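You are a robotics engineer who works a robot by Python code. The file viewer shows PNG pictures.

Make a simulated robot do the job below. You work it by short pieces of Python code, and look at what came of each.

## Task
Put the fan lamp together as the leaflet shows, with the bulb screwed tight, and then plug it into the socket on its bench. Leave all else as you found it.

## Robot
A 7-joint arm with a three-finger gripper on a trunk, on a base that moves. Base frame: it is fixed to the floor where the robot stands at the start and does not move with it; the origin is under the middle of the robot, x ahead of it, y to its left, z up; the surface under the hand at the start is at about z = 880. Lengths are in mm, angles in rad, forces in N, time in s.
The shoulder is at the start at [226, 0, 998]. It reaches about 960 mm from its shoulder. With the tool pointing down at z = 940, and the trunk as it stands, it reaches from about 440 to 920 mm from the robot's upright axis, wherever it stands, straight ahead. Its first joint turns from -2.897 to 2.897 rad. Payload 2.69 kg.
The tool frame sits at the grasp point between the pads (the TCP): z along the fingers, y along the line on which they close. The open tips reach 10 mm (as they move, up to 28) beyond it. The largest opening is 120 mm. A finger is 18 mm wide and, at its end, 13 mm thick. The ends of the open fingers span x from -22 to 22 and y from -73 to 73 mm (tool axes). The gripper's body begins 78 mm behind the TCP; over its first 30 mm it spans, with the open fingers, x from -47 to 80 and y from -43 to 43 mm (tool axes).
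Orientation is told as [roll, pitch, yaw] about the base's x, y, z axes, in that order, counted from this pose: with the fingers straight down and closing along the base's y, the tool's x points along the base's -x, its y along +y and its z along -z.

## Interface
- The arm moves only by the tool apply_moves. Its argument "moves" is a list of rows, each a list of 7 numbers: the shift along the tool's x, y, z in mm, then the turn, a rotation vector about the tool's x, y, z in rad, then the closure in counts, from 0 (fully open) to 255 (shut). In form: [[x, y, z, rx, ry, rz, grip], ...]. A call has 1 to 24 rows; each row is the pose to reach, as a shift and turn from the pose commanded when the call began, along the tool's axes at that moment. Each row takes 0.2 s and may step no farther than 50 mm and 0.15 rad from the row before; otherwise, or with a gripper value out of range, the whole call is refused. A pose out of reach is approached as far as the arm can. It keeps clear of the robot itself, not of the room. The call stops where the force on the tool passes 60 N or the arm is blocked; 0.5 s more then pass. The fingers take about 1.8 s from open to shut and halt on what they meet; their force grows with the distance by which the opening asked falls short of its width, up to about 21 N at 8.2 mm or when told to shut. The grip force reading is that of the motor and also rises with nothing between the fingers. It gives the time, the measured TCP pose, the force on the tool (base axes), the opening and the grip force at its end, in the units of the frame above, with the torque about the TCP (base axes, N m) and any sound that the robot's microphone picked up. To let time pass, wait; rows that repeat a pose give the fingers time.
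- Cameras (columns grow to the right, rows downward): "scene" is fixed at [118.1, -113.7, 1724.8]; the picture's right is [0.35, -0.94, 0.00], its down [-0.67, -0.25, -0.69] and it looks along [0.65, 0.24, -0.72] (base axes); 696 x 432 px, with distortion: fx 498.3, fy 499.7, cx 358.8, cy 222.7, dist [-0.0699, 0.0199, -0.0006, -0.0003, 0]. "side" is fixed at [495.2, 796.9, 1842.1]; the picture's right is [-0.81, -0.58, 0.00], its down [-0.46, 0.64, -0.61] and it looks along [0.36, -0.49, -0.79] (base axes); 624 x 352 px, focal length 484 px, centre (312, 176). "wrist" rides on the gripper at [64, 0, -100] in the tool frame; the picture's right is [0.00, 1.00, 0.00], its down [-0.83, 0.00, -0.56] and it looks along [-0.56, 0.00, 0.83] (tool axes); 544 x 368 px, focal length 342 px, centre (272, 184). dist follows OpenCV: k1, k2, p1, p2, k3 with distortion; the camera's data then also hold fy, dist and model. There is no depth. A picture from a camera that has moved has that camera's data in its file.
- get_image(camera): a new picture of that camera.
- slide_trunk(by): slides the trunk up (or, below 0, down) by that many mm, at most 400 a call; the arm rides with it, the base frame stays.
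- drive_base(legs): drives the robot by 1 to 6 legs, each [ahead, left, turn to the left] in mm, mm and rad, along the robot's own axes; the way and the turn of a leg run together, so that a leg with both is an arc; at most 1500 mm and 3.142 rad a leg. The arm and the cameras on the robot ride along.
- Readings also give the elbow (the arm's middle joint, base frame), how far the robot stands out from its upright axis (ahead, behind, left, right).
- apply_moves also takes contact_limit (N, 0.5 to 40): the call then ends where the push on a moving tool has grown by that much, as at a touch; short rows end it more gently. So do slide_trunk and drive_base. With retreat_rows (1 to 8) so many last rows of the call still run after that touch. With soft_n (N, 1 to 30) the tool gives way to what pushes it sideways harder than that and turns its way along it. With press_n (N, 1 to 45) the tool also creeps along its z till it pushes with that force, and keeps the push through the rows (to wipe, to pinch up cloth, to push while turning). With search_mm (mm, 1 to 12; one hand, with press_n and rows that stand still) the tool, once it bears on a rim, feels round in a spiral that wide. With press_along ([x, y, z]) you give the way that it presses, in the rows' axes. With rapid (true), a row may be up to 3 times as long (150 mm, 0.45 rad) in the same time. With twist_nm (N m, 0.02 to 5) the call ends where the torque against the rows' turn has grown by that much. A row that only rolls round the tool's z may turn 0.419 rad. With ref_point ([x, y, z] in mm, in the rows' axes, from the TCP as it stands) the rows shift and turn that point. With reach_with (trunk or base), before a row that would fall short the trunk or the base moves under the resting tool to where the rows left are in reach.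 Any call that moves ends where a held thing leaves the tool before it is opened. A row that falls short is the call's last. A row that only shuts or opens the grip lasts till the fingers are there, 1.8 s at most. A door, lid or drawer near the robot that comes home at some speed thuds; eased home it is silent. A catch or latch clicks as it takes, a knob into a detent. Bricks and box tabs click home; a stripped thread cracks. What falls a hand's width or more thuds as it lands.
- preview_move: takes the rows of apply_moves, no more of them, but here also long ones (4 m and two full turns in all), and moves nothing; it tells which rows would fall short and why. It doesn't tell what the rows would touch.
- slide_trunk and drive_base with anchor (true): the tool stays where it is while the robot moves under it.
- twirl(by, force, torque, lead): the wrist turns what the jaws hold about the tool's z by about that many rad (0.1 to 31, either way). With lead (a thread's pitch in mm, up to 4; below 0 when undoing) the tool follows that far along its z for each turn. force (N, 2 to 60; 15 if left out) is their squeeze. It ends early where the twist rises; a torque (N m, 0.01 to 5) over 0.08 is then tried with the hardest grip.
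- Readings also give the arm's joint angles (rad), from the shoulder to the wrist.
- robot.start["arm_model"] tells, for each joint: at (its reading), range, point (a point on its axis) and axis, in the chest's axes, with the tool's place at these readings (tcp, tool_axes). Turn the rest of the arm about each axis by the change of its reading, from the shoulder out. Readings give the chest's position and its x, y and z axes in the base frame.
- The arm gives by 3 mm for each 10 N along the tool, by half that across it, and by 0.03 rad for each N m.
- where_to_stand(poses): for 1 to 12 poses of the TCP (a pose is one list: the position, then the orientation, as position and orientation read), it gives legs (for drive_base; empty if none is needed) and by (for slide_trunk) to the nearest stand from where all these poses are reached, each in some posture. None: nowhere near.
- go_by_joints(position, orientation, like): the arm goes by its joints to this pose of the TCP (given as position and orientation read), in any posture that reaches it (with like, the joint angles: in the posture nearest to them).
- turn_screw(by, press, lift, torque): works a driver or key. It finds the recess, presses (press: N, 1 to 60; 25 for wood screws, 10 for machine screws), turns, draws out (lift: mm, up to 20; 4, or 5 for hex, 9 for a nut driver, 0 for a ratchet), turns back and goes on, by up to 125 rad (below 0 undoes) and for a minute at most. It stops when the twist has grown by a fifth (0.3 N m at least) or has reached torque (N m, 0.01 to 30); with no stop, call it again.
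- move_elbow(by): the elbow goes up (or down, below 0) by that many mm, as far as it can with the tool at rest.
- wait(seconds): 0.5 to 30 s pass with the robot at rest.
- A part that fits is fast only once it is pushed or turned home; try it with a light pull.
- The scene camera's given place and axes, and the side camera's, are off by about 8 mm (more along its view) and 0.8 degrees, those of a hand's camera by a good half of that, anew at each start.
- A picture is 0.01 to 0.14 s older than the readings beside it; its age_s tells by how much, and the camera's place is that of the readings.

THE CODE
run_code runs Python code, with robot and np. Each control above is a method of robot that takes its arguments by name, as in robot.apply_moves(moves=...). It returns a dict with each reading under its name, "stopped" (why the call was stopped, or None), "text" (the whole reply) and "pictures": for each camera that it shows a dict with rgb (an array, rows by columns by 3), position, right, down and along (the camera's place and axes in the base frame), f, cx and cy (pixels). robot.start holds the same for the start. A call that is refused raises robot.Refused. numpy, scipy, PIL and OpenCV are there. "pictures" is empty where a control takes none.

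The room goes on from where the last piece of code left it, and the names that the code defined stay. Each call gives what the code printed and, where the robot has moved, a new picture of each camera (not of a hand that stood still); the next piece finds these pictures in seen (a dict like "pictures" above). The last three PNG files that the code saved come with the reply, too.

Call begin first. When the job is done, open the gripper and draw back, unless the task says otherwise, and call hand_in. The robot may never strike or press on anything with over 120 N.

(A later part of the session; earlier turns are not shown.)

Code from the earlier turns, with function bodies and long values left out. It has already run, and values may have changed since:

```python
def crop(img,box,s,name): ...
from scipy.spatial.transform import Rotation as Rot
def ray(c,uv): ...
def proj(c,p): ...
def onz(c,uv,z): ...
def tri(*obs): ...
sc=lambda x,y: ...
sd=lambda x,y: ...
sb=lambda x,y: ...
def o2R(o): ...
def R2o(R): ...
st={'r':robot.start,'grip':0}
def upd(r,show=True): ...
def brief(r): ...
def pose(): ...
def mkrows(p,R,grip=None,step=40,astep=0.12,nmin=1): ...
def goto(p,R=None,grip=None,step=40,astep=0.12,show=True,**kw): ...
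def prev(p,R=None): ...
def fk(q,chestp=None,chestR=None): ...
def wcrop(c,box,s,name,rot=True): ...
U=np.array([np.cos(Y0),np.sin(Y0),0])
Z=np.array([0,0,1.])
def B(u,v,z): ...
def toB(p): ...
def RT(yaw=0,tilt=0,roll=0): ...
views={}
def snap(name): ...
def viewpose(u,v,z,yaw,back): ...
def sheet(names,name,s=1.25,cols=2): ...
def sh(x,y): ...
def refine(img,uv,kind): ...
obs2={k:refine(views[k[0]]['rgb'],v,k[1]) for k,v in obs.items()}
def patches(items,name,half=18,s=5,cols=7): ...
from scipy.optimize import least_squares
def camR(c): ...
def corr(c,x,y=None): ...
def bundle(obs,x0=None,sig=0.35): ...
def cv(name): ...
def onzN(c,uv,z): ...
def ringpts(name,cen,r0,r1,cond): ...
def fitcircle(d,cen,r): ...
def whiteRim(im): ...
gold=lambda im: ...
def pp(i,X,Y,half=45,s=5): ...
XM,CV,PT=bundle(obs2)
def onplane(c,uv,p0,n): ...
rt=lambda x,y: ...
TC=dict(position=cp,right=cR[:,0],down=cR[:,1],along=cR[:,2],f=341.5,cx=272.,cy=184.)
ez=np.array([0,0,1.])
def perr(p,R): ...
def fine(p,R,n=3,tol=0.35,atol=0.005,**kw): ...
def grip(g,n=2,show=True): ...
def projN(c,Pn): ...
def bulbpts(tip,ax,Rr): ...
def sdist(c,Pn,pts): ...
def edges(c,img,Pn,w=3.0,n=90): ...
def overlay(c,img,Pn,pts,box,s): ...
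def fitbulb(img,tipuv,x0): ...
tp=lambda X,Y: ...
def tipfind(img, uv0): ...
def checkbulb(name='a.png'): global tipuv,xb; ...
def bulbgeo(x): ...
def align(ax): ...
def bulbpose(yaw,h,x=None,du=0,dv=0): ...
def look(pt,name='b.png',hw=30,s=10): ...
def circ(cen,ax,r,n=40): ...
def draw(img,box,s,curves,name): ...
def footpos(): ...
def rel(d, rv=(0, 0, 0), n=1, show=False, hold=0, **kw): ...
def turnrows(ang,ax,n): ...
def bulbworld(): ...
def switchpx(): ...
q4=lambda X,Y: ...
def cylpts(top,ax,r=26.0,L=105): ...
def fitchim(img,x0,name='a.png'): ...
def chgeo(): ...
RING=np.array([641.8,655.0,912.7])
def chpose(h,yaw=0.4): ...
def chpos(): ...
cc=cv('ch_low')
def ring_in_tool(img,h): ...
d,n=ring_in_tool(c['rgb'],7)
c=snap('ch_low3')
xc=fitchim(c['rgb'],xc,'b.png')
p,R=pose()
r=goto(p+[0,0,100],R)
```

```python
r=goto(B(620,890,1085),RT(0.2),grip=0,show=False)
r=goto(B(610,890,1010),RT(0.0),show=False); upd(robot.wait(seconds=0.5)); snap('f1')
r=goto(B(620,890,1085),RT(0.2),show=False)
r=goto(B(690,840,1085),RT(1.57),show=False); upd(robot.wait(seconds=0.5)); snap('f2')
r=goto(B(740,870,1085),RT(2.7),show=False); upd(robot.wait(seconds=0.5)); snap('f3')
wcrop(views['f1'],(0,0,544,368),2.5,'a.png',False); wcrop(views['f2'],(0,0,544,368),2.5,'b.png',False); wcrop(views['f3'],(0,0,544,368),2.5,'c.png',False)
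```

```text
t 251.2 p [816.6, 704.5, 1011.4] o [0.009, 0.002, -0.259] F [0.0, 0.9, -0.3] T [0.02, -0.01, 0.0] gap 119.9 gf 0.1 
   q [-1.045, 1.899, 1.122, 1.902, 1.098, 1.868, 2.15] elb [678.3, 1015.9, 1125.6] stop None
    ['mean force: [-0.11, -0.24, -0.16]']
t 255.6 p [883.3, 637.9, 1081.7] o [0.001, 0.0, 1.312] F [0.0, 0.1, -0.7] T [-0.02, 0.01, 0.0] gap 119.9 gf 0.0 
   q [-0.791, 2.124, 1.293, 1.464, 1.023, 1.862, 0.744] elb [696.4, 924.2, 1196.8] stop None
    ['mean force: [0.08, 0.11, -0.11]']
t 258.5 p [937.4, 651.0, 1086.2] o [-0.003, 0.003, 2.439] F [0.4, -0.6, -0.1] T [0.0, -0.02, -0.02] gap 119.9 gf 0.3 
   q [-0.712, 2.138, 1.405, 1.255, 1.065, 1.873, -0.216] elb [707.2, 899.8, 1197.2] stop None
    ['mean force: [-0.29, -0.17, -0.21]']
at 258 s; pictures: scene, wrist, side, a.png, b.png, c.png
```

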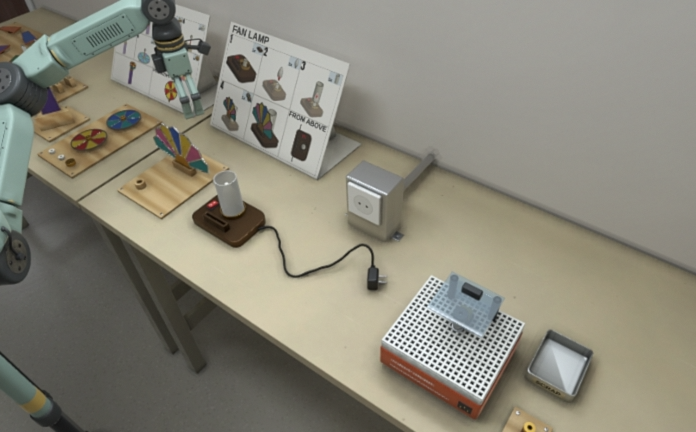

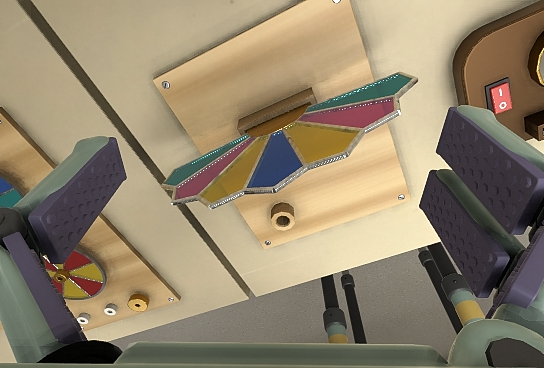

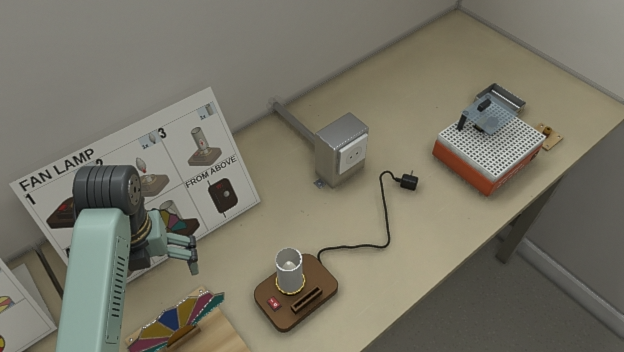

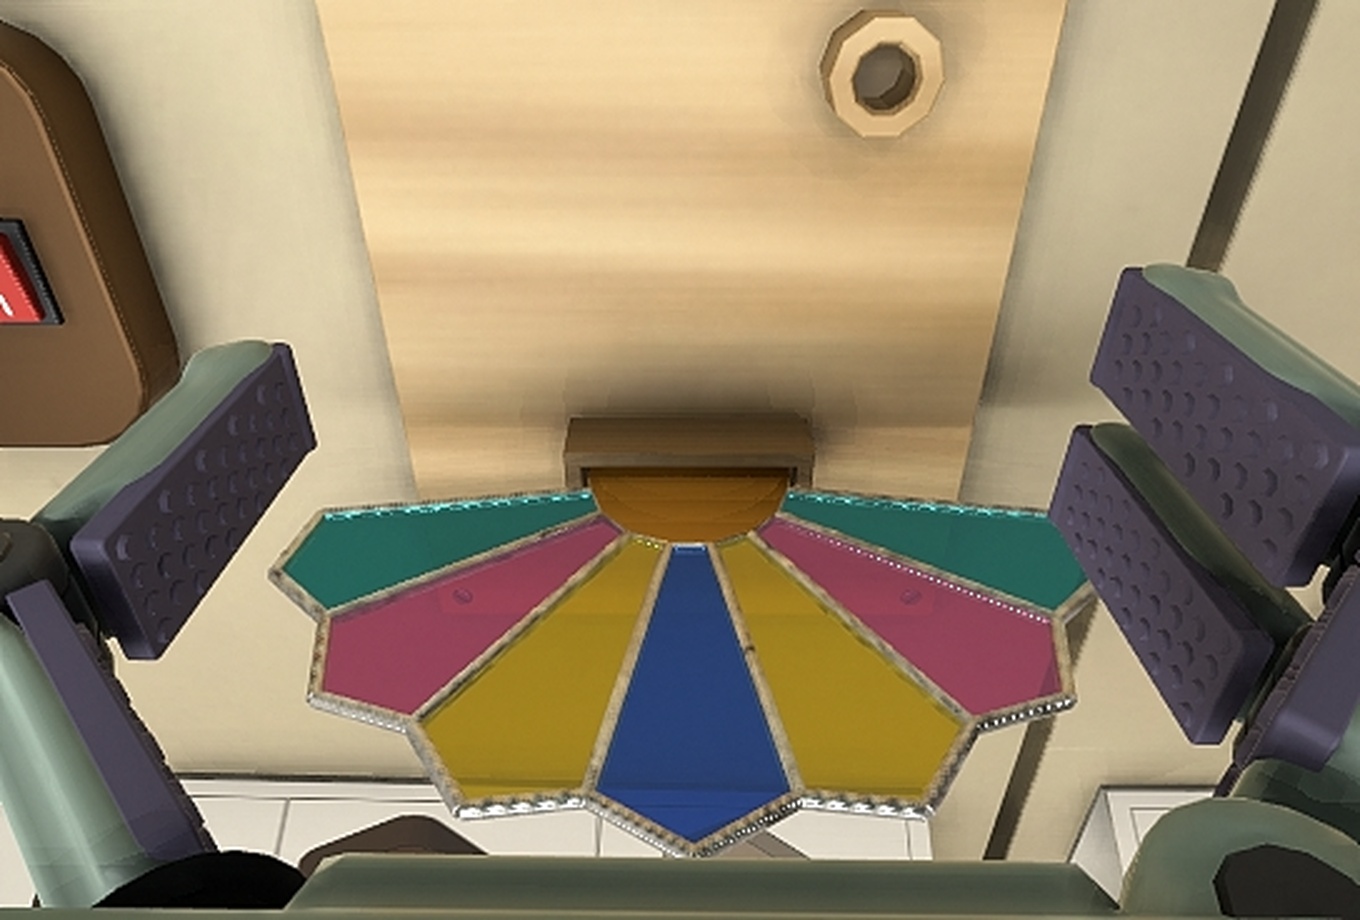

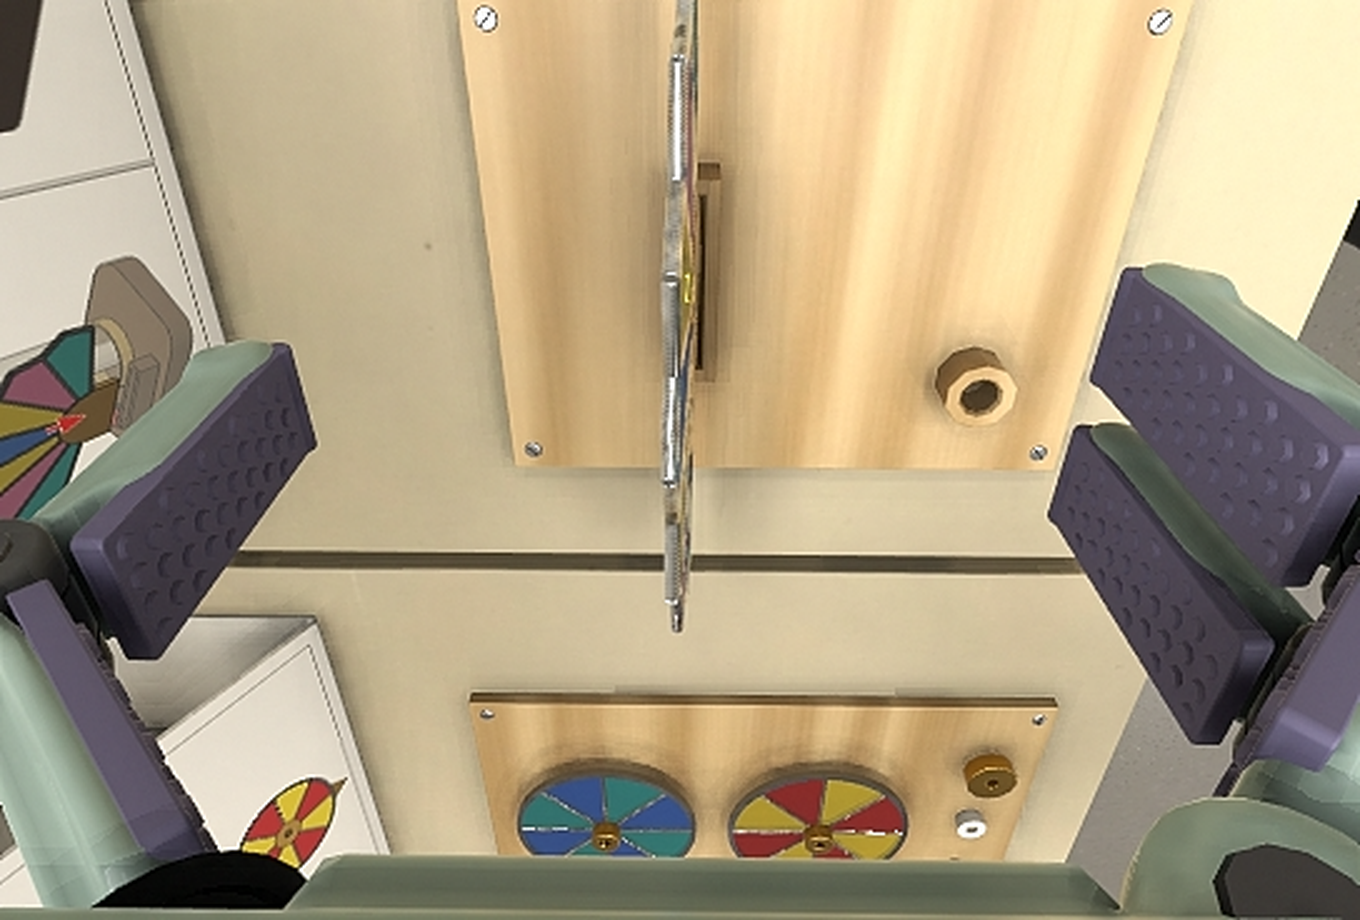

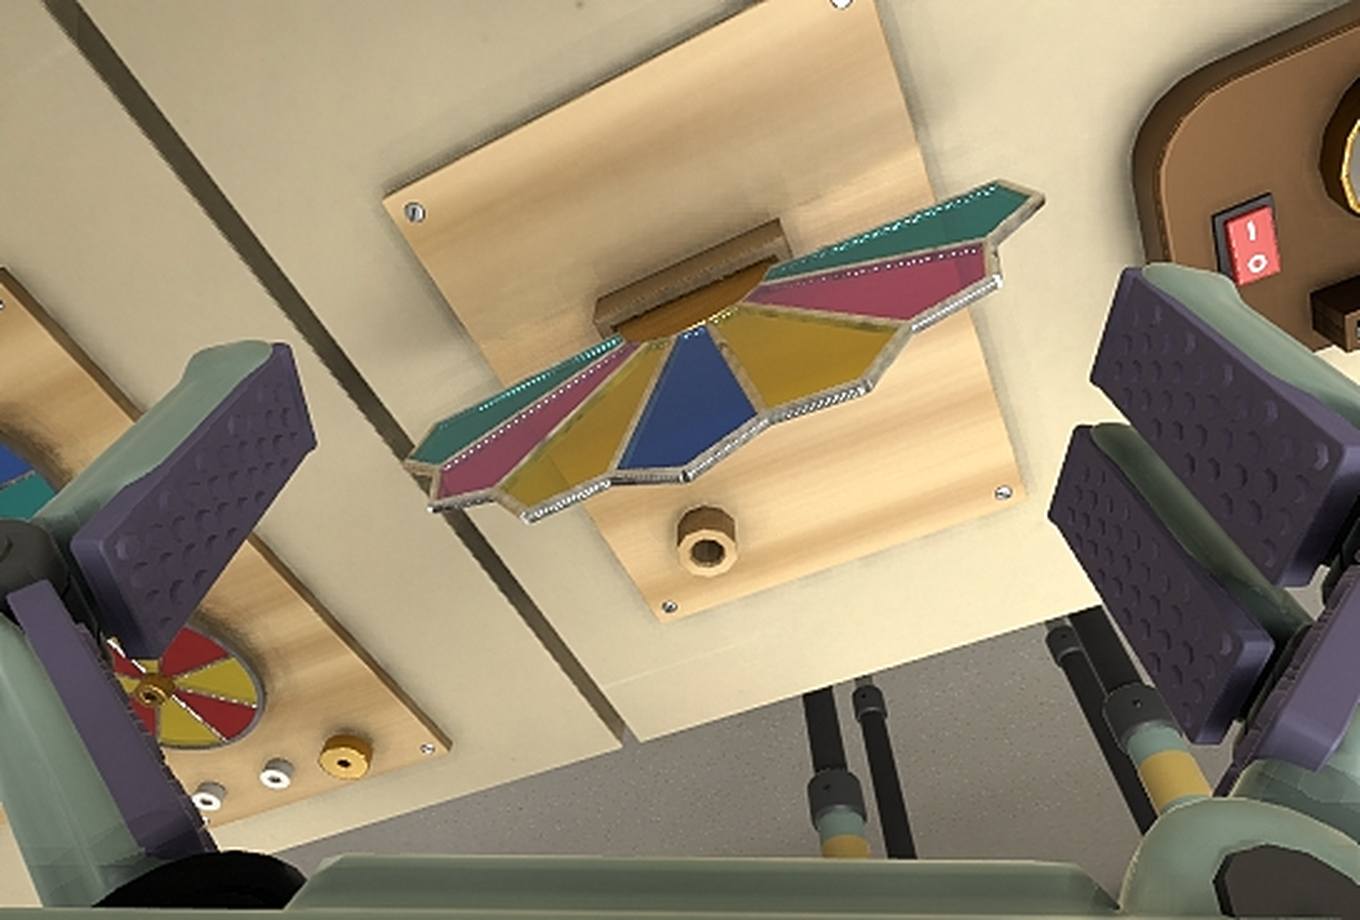

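```python
q25=lambda X,Y:np.array([(X+.5)/2.5-.5,(Y+.5)/2.5-.5])
for v_,lst in dict(f2=[('BR',(486,18)),('FR',(1160,21)),('BL',(533,450)),('FL',(1038,453))],f3=[('BL',(415,212)),('FL',(670,607)),('FR',(1003,493)),('O',(1257,263))]).items():
    for n,xy in lst: obs2[(v_,n)]=refine(views[v_]['rgb'],q25(*xy),n)
obs2[('f1','BR')]=q25(462,596); obs2[('f1','BL')]=q25(910,596)
XM2,CV,PT=bundle(obs2)
FT={}
for n,a,b,c_ in [('blue',(695,853),(669,483),(687,478)),('yR',(459,815),(670,279),(868,388)),('yL',(931,815),(673,602),(526,518)),('pR',(310,702),(677,55),(999,282)),('pL',(1073,703),(677,630),(432,509))]:
    p,e=tri((cv('f1'),q25(*a)),(cv('f2'),q25(*b)),(cv('f3'),q25(*c_))); FT[n]=toB(p); print(n,toB(p),e)
p,e=tri((cv('f1'),q25(270,572)),(cv('f3'),q25(1045,198))); print('tealR',toB(p),e)
c=cv('f1')
for n,xy,u in [('holder bot R',(568,417),682),('holder bot L',(810,417),682),('holder top R',(566,450),682),('holder top L',(814,450),682),('tab R',(588,468),688),('tab L',(790,468),688),('tealbotR',(322,510),688),('tealinR',(592,491),688)]:
    print(n,toB(onplane(c,q25(*xy),U*u,U)))
for n,xy in [('holder front top',(720,180)),('slot front',(707,196)),('slot front2',(702,368))]: print(n,toB(onz(cv('f2'),q25(*xy),904)))
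```

```text
rms px 0.16975203842374786 mount [-0.61  2.28 -5.89] [ 0.91 -5.45 -5.86] sd [0.4  1.33 1.74] [1.59 1.38 1.45]
BL [753.26 971.84 885.66] [0.46 0.49 2.13]
BR [753.65 809.49 886.51] [0.33 0.35 2.06]
FL [541.1  970.9  886.57] [0.43 0.42 1.97]
FR [541.37 809.01 886.83] [0.29 0.29 2.03]
H [641.95 655.04 926.73] [0.28 0.28 2.12]
O [620.22 710.24 909.33] [0.24 0.25 2.08]
view corr rms [0.11 0.09 0.14 1.05 1.01 0.79]
blue [ 692.57  890.84 1024.04] [0.5, 0.6, 0.4]
yR [ 692.74  844.16 1015.71] [0.3, 0.2, 0.3]
yL [ 692.49  937.18 1015.24] [0.2, 0.2, 0.3]
pR [691.75 805.16 988.4 ] [0.4, 0.5, 0.3]
pL [691.43 975.45 987.98] [0.2, 0.3, 0.1]
tealR [689.65 780.45 947.28] [0.4, 0.4]
holder bot R [682.   851.75 880.04]
holder bot L [682.   929.84 879.23]
holder top R [682.   853.28 899.66]
holder top L [682.   928.54 898.95]
tab R [688.   859.69 900.45]
tab L [688.   921.61 899.9 ]
tealbotR [688.   786.12 922.46]
tealinR [688.   861.95 912.54]
holder front top [678.73 854.35 904.  ]
slot front [682.87 859.61 904.  ]
slot front2 [683.28 923.45 904.  ]
at 258 s; pictures: none, as the robot has not moved
```

```python
Rf=RT(np.pi/2)
r=goto(B(688.5,890.6,1080),Rf,grip=185,show=False)
r=goto(B(688.5,890.6,1060),Rf)
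r=goto(B(688.5,890.6,1006),Rf,contact_limit=2.5); print(toB(pose()[0]),perr(B(688.2,890.6,1006),Rf))
c=snap('pre_fan'); wcrop(c,(170,0,390,300),3.5,'a.png',False)
```

```text
t 261.5 p [893.7, 685.0, 1059.4] o [0.009, 0.0, 1.309] F [-0.1, -0.9, 0.1] T [0.03, -0.01, 0.03] gap 33.6 gf 0.1 
   q [-0.862, 1.977, 1.194, 1.522, 1.147, 1.943, 0.764] elb [707.2, 956.9, 1152.4] stop None
    ["joints allow a turn about the tool's z of: [2.269, -3.84]"]
t 264.0 p [895.7, 683.9, 1007.9] o [0.002, 0.003, 1.309] F [-0.1, 0.8, 0.1] T [0.02, 0.01, 0.03] gap 33.6 gf 0.1 
   q [-0.895, 1.904, 1.239, 1.632, 1.199, 1.862, 0.735] elb [713.6, 973.0, 1125.9] stop None
    ["joints allow a turn about the tool's z of: [2.269, -3.84]"]
[ 690.67  890.49 1007.9 ] (array([-2.47,  0.11, -1.9 ]), array([ 0., -0.,  0.]))
at 264 s; pictures: scene, wrist, side, a.png
```

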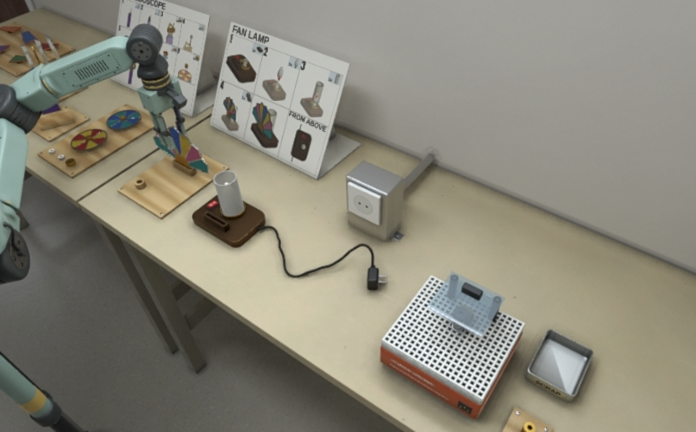

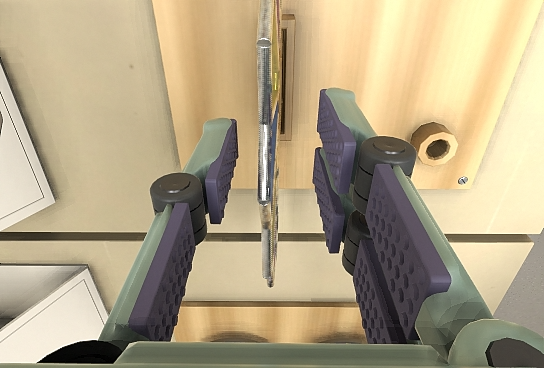

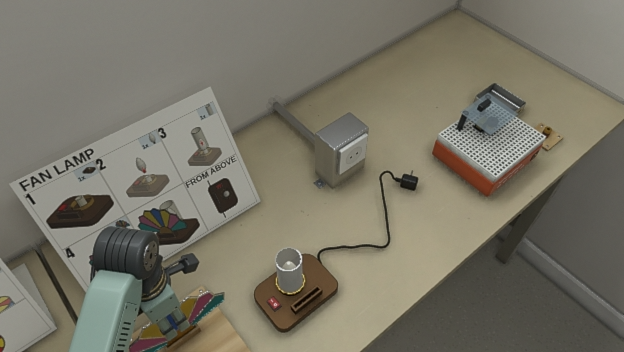

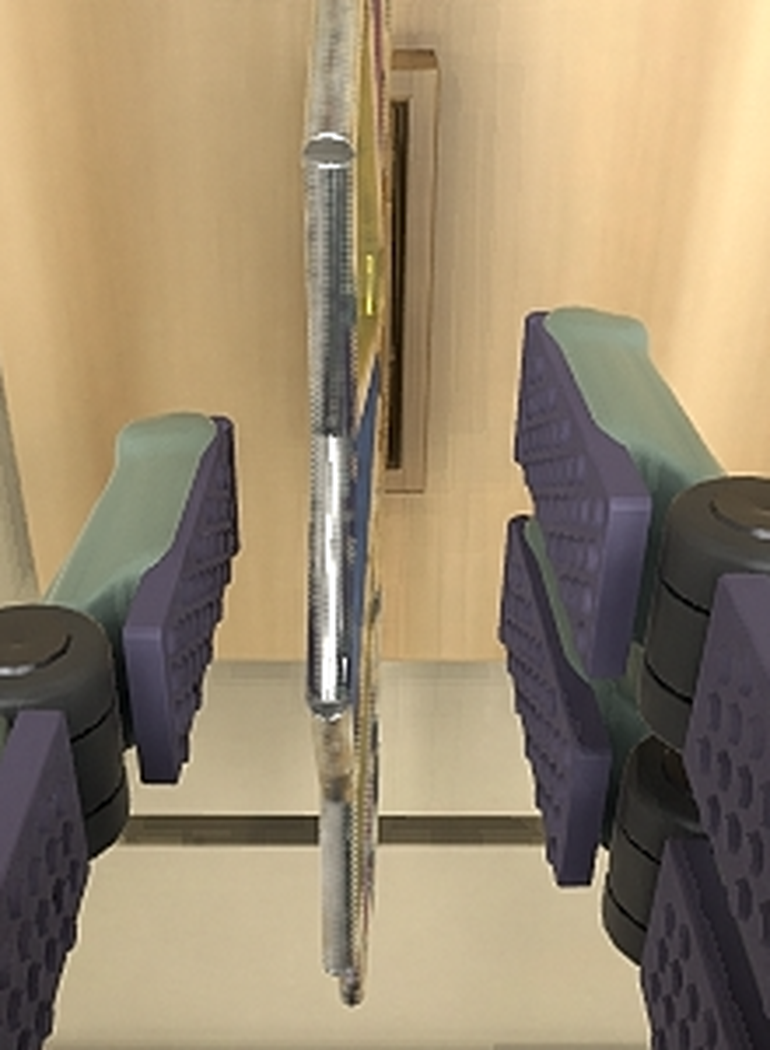

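```python
r=rel([-1.6,0,-1.0],hold=1); print(toB(pose()[0]))
grip(220,2); grip(235,2); print(toB(pose()[0])); 
c=snap('pre_fan2'); wcrop(c,(170,0,390,300),3.5,'a.png',False)
```

```text
[ 686.92  891.36 1007.  ]
t 265.5 p [892.3, 685.7, 1007.0] o [-0.004, -0.003, 1.307] F [0.0, 0.2, -0.4] T [0.01, 0.02, 0.03] gap 16.3 gf 0.0 
   q [-0.902, 1.906, 1.237, 1.649, 1.203, 1.855, 0.726] elb [714.2, 975.6, 1128.0] stop None
    ['mean force: [-0.15, 0.24, -0.05]', "joints allow a turn about the tool's z of: [2.269, -3.84]"]
t 266.3 p [892.3, 685.7, 1007.0] o [-0.004, -0.003, 1.307] F [-0.4, -0.1, 0.3] T [-0.01, -0.01, 0.0] gap 9.5 gf 0.1 
   q [-0.902, 1.906, 1.237, 1.649, 1.203, 1.855, 0.726] elb [714.2, 975.6, 1128.0] stop None
    ['mean force: [-0.13, -0.45, 0.26]', "joints allow a turn about the tool's z of: [2.269, -3.84]"]
[ 686.92  891.36 1007.  ]
at 266 s; pictures: scene, wrist, side, a.png
```

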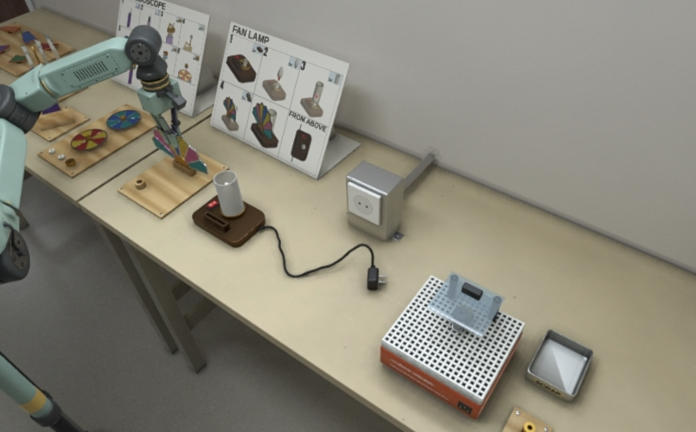

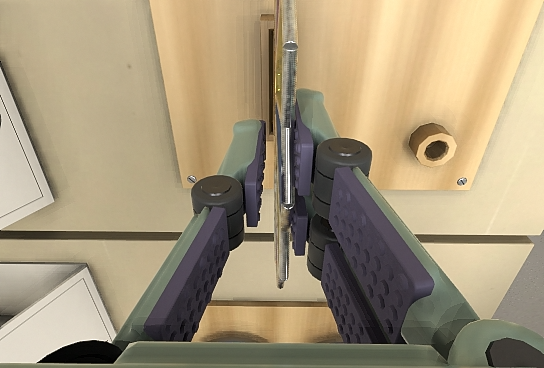

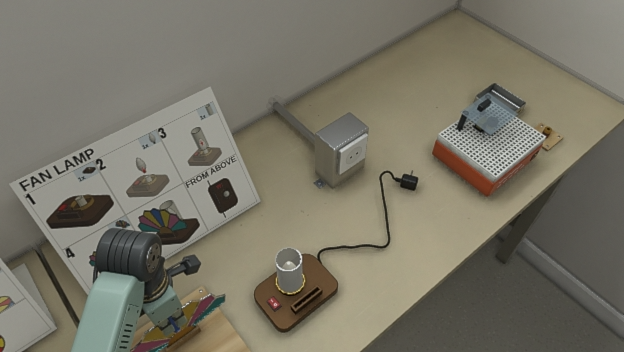

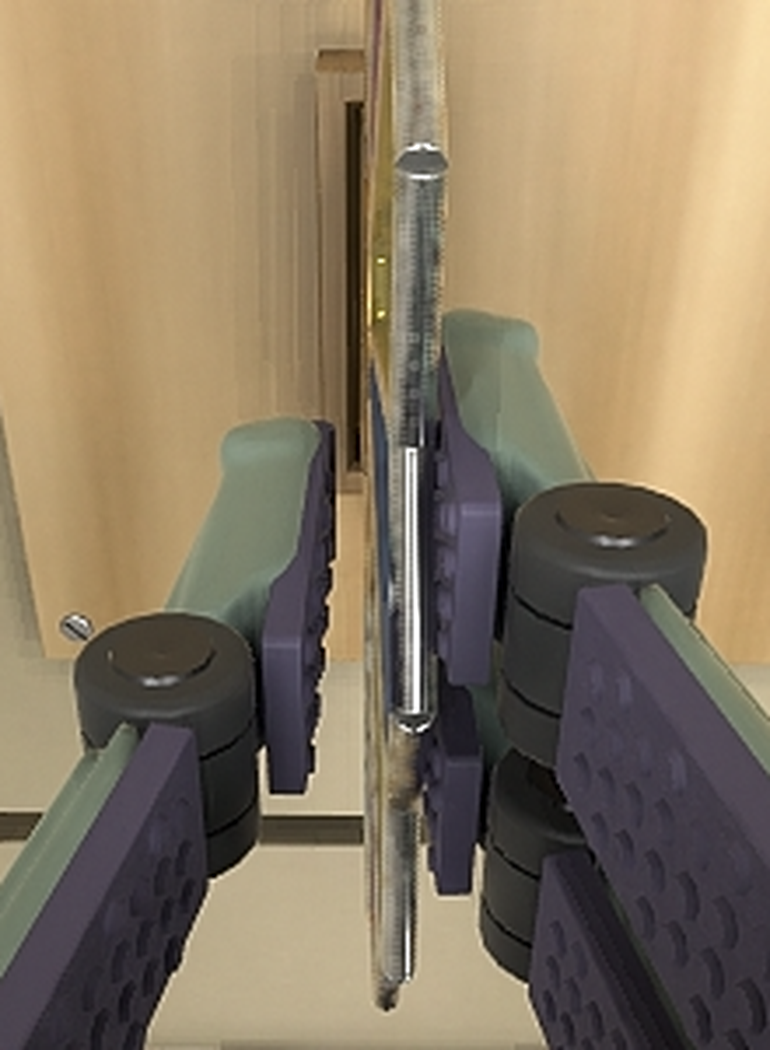

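```python
grip(255,3); c=snap('grip_fan'); wcrop(c,(170,0,390,300),3.5,'a.png',False); p_fan0=pose()
r=rel([0,0,26],n=8,contact_limit=5,show=True)
if not r['stopped']:
    r=rel([0,0,30],n=3,hold=3,show=True)
    c=snap('fan_up'); wcrop(c,(170,0,390,300),3.5,'b.png',False); look(B(688,890,990),'c.png',hw=60,s=5)
```

```text
t 267.5 p [892.3, 685.7, 1007.0] o [-0.007, -0.004, 1.31] F [-0.5, 0.6, -0.3] T [-0.03, 0.0, 0.0] gap 4.1 gf 19.2 
   q [-0.902, 1.906, 1.237, 1.649, 1.203, 1.855, 0.726] elb [714.2, 975.6, 1128.0] stop None
    ['mean force: [0.27, 0.13, 0.13]', "joints allow a turn about the tool's z of: [2.269, -3.84]"]
t 269.6 p [893.3, 683.8, 1031.7] o [-0.007, -0.004, 1.308] F [-0.1, 0.4, -2.1] T [0.0, -0.04, -0.02] gap 4.1 gf 19.4 
   q [-0.888, 1.941, 1.213, 1.597, 1.178, 1.892, 0.742] elb [708.7, 970.8, 1142.3] stop None
    ["joints allow a turn about the tool's z of: [2.269, -3.84]"]
t 270.9 p [892.3, 683.9, 1061.3] o [-0.006, -0.004, 1.307] F [0.5, -0.2, -2.3] T [0.0, 0.02, -0.01] gap 4.1 gf 19.4 
   q [-0.867, 1.981, 1.189, 1.532, 1.154, 1.936, 0.761] elb [705.5, 960.5, 1154.0] stop None
    ['mean force: [-0.1, 0.1, -2.4]', "joints allow a turn about the tool's z of: [2.269, -3.84]"]
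at 271 s; pictures: scene, wrist, side, a.png, b.png, c.png
```

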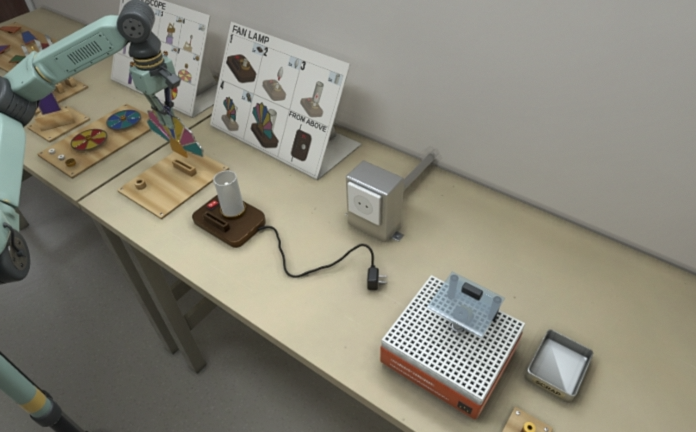

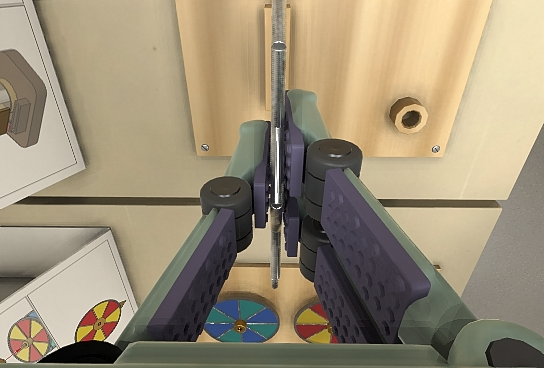

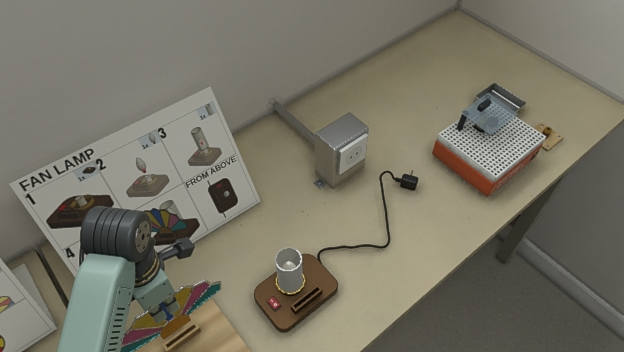

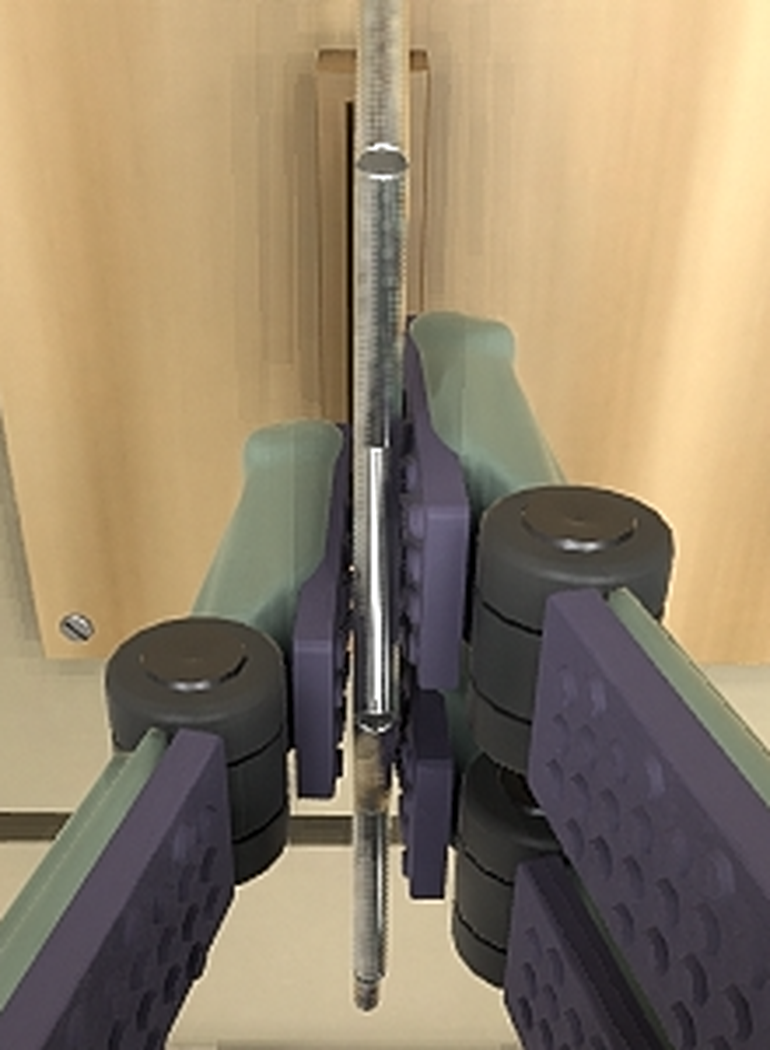

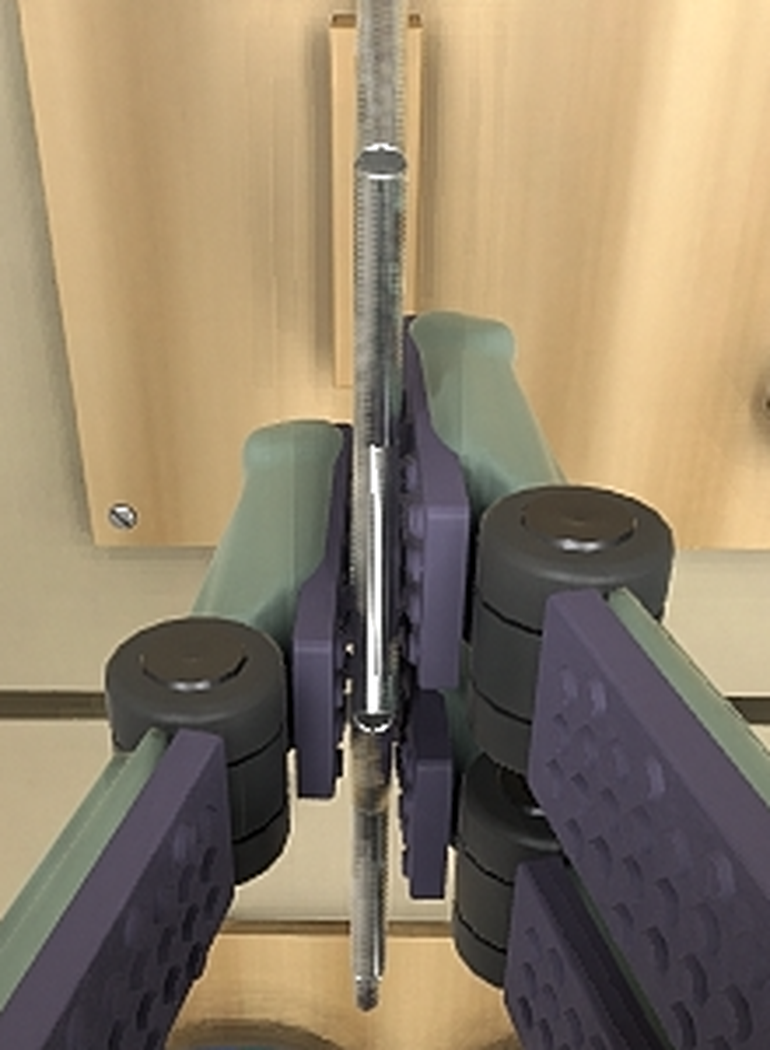

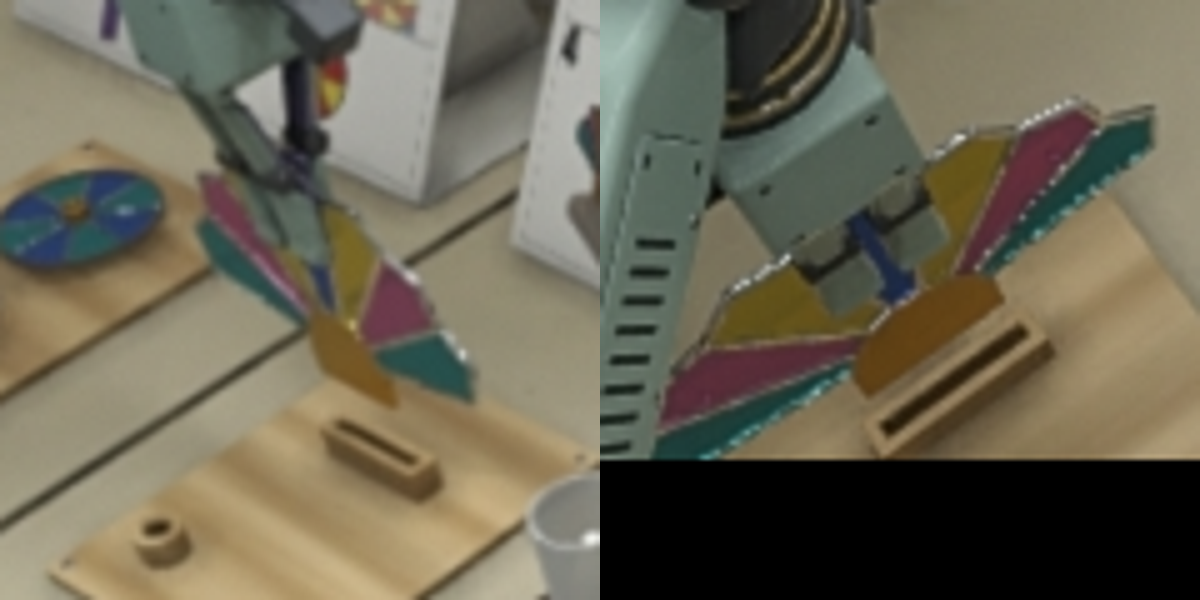

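```python
p,R=p_fan0; tab=R.T@(B(687,890.6,886)-p); print(tab); tab[1]=0.5
SLOT=np.array([587.6,655.0,921.0])
def fanpose(h): return B(SLOT[0],SLOT[1],SLOT[2]+h)-Rf@tab,Rf
def fanpos():
    p,R=pose(); return toB(p+R@tab)-SLOT, toB(Rot.from_matrix(R@Rf.T).as_rotvec())*1000
r=goto(B(584,880,1070),Rf,step=20,show=False)
r=goto(B(584,700,1070),Rf,step=20,show=False)
r=goto(*fanpose(22),step=12); print(fanpos())
c=snap('fan_over'); cc=cv('fan_over')
box=np.array([B(583.2,622.7,921),B(591.5,622.7,921),B(591.5,687.1,921),B(583.2,687.1,921),B(583.2,622.7,921)])
draw(c['rgb'],(220,0,340,160),6,[(projN(cc,box),'red')],'a.png'); look(B(587,655,940),'c.png',hw=40,s=7)
```

```text
[  1.24   0.77 120.99]
t 276.0 p [735.0, 484.6, 1063.9] o [-0.002, 0.009, 1.309] F [0.1, 0.3, -1.8] T [-0.02, 0.01, 0.01] gap 4.1 gf 19.4 
   q [-0.452, 2.061, 1.183, 1.677, 1.019, 1.848, 0.176] elb [735.0, 828.4, 1178.3] stop None
    ["joints allow a turn about the tool's z of: [2.793, -3.142]"]
(array([-1.49, -0.65, 21.92]), array([-9.  , -1.99, -2.79]))
at 276 s; pictures: scene, wrist, side, a.png, c.png
```

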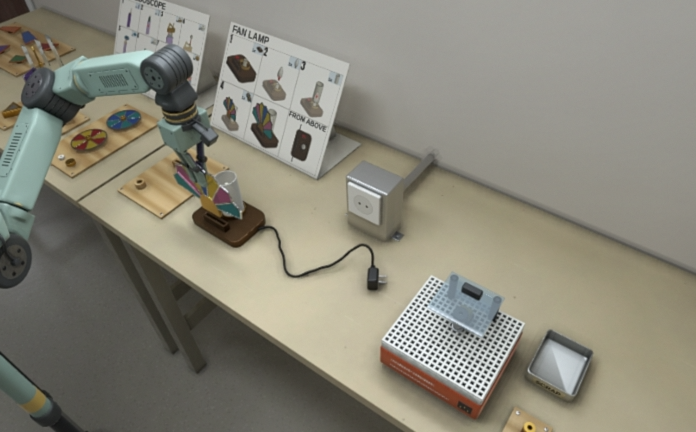

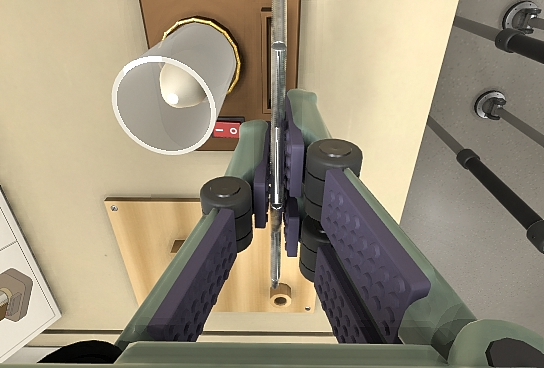

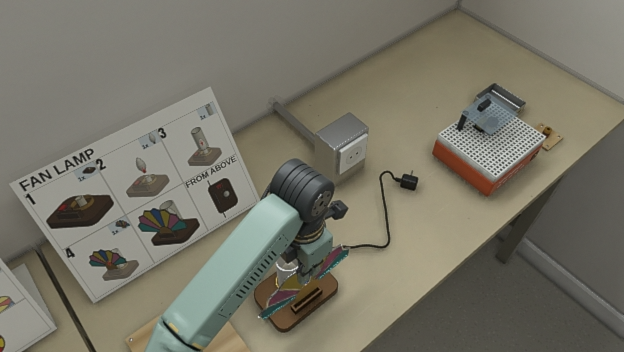

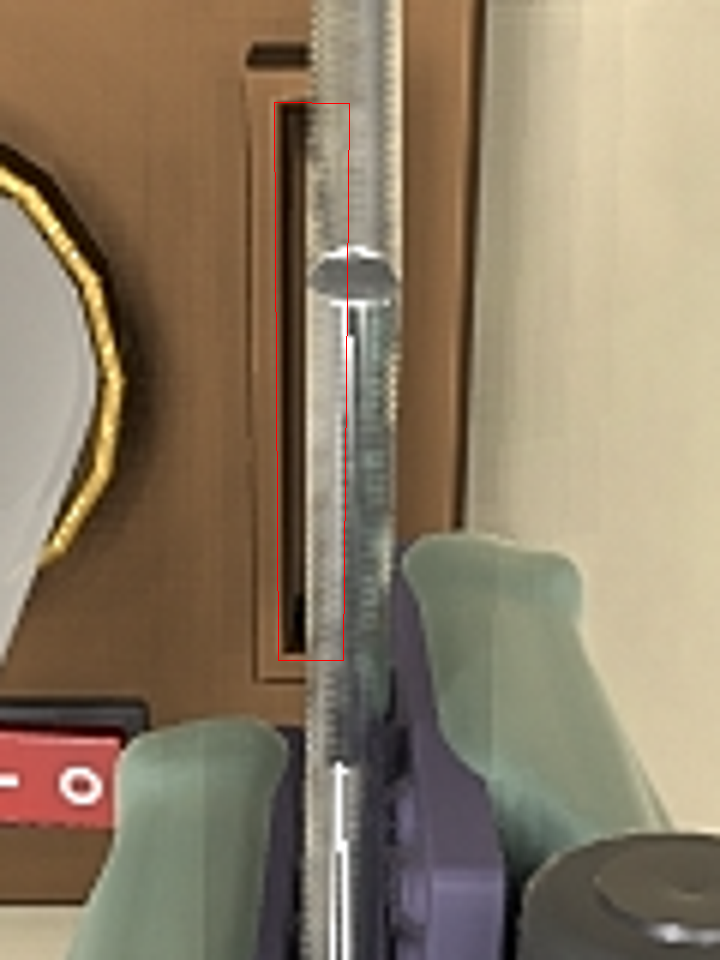

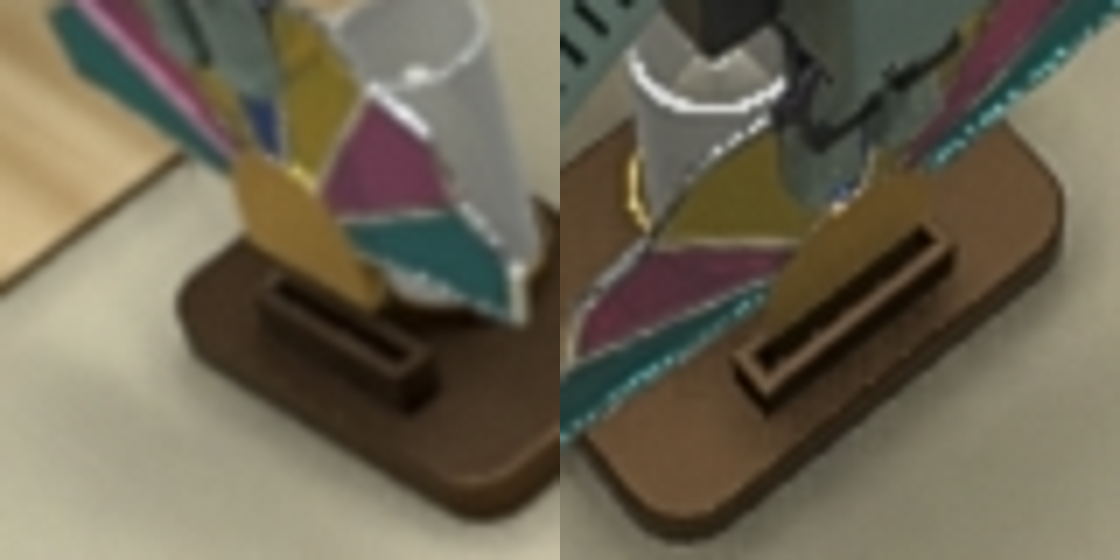

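```python
def slot_in_tool(img):
    h=fanpos()[0][2]; z=tab[2]+h
    im=img.astype(float).sum(2); out=[]
    for row in (35,50,65,80):
        l=im[row-2:row+3,255:285].mean(0); g=np.diff(l); 
        # outer left edge of the dark mouth: strongest fall
        i=g[5:18].argmin()+5; w=-np.clip(g[i-1:i+2],None,0); x=255+.5+(w*np.arange(i-1,i+2)).sum()/w.sum()
        out.append(onplane(TC,(x,row),ez*z,ez)[1]+4.0)
    return np.array(out)
print(slot_in_tool(c['rgb']))
r=rel([1.3,0.0,-8],rv=[0.006,0,0.002],n=3,contact_limit=3); print(fanpos(),r['stopped'])
f,a=fanpos(); r=rel([-0.5*f[0],-0.5*f[1],-7],n=3,contact_limit=3); print(fanpos(),r['stopped'])
c=snap('fan_over2'); cc=cv('fan_over2'); print(slot_in_tool(c['rgb']))
draw(c['rgb'],(220,0,340,160),6,[(projN(cc,box),'red')],'a.png'); look(B(587,655,930),'c.png',hw=30,s=10)
```

```text
[-2.42 -2.37 -2.29 -2.22]
(array([-1.  ,  1.49, 13.71]), array([ 0. ,  1. , -4.8])) None
(array([-1.16, -0.86,  6.71]), array([-2. ,  1. , -4.8])) None
[-1.29 -1.24 -1.19 -1.11]
at 278 s; pictures: scene, wrist, side, a.png, c.png
```

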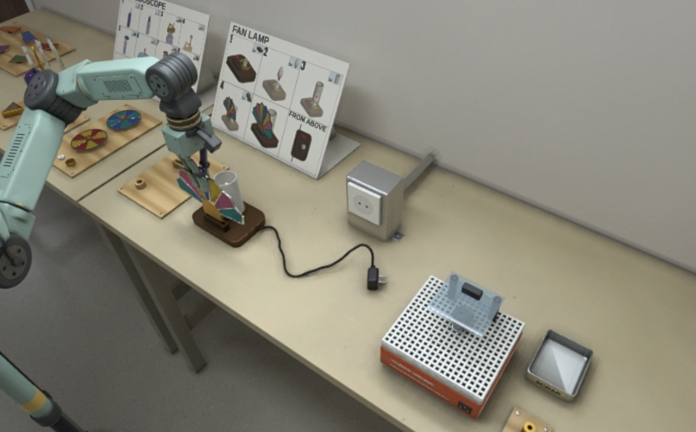

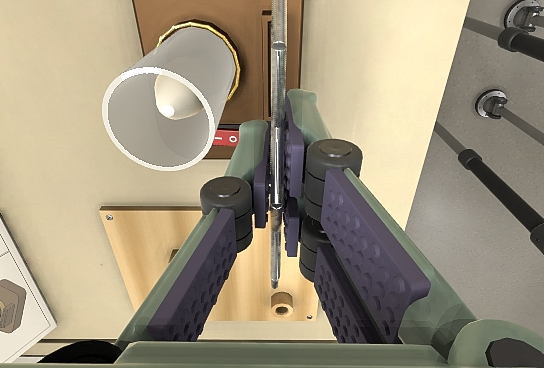

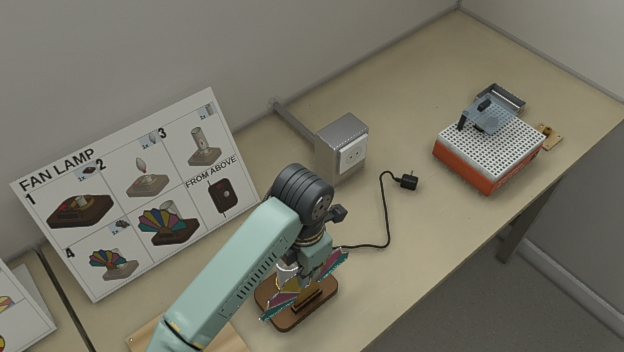

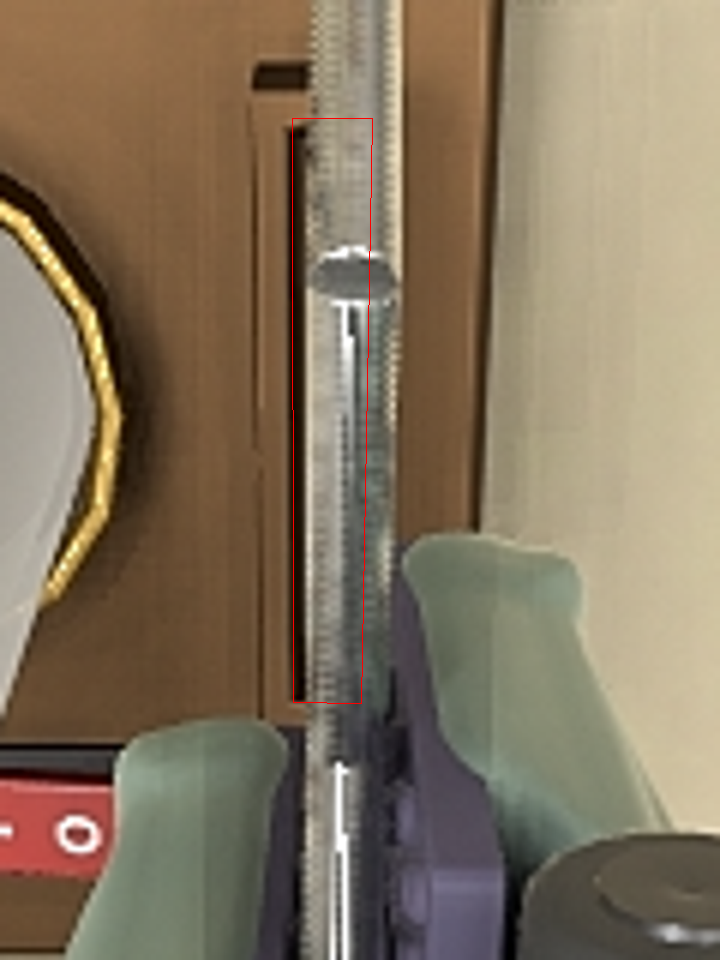

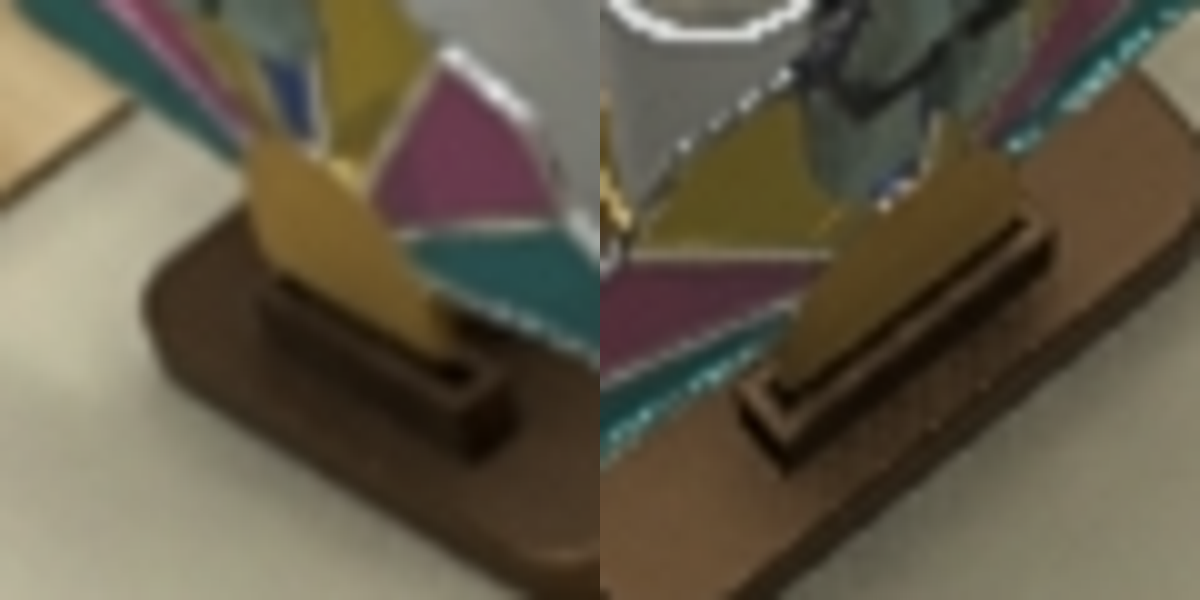

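```python
r=rel([1.3,0.6,-4],n=2,contact_limit=3); print(fanpos(),r['stopped'])
f,a=fanpos()
if abs(f[0]-0.3)>1.0 or abs(f[1]-0.3)>1.2:
    r=rel([-0.4*(f[0]-0.3),-0.4*(f[1]-0.3),-1],n=1,contact_limit=3); print(fanpos(),r['stopped'])
for i in range(9):
    r=rel([0,0,-3],n=2,contact_limit=3); print(fanpos(),r['force'],r['ft_torque'],r['stopped'])
    if r['stopped']: break
upd(robot.wait(seconds=0.6)); print(fanpos()); look(B(587,655,930),'c.png',hw=30,s=10)
```

```text
(array([2.16, 1.58, 2.  ]), array([ 4.  , -2.01, -3.8 ])) None
(array([2.47, 0.42, 1.4 ]), array([ 4.  , -2.01, -4.8 ])) None
(array([ 2.09, -0.1 , -2.5 ]), array([ 4.  , -2.01, -4.8 ])) [-0.1, 0.4, -2.0] [-0.04, 0.01, 0.01] None
(array([ 1.44, -0.37, -4.2 ]), array([ 4.  , -2.01, -4.8 ])) [0.1, -0.4, -2.0] [0.0, 0.03, 0.0] None
(array([ 1.33,  0.46, -6.9 ]), array([ 2. , -0. , -3.8])) [-1.4, 0.0, -2.1] [-0.07, 0.04, 0.02] None
(array([  2.08,   0.49, -11.4 ]), array([ 2. , -2. , -4.8])) [-0.2, 0.4, -1.5] [-0.02, 0.03, 0.02] None
(array([  0.97,   0.23, -13.2 ]), array([ 4.  , -2.01, -4.8 ])) [-0.4, 0.1, -2.8] [0.01, -0.02, 0.03] None
(array([  1.91,   0.34, -16.5 ]), array([ 2. , -2. , -4.8])) [-0.5, -0.6, -1.7] [-0.07, 0.06, 0.02] None
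(array([  1.15,   0.86, -18.8 ]), array([ 2. , -2. , -3.8])) [0.8, 0.1, -2.0] [-0.05, 0.0, 0.01] None
(array([  0.87,   0.2 , -22.5 ]), array([ 4.  , -2.01, -4.8 ])) [0.4, 0.2, 0.0] [0.03, -0.02, 0.05] None
(array([  0.78,   0.18, -22.4 ]), array([ 4.  , -2.01, -4.8 ])) [-0.3, -0.4, -2.3] [0.01, -0.01, 0.01] stopped in row 2: the force on the tool changed by as much as was asked; the commanded pose now lies on the row's line, as far along as the tool got
t 286.8 p [737.0, 483.2, 1019.7] o [-0.002, -0.004, 1.307] F [-0.3, -0.7, -1.5] T [-0.04, 0.01, -0.01] gap 4.1 gf 19.4 
   q [-0.459, 2.012, 1.239, 1.754, 1.07, 1.787, 0.159] elb [743.8, 834.4, 1162.9] stop None
    ['mean force: [0.12, -0.07, -2.3]']
(array([  0.8 ,   0.08, -22.3 ]), array([ 4.  , -2.01, -4.8 ]))
at 287 s; pictures: scene, wrist, side, c.png
```

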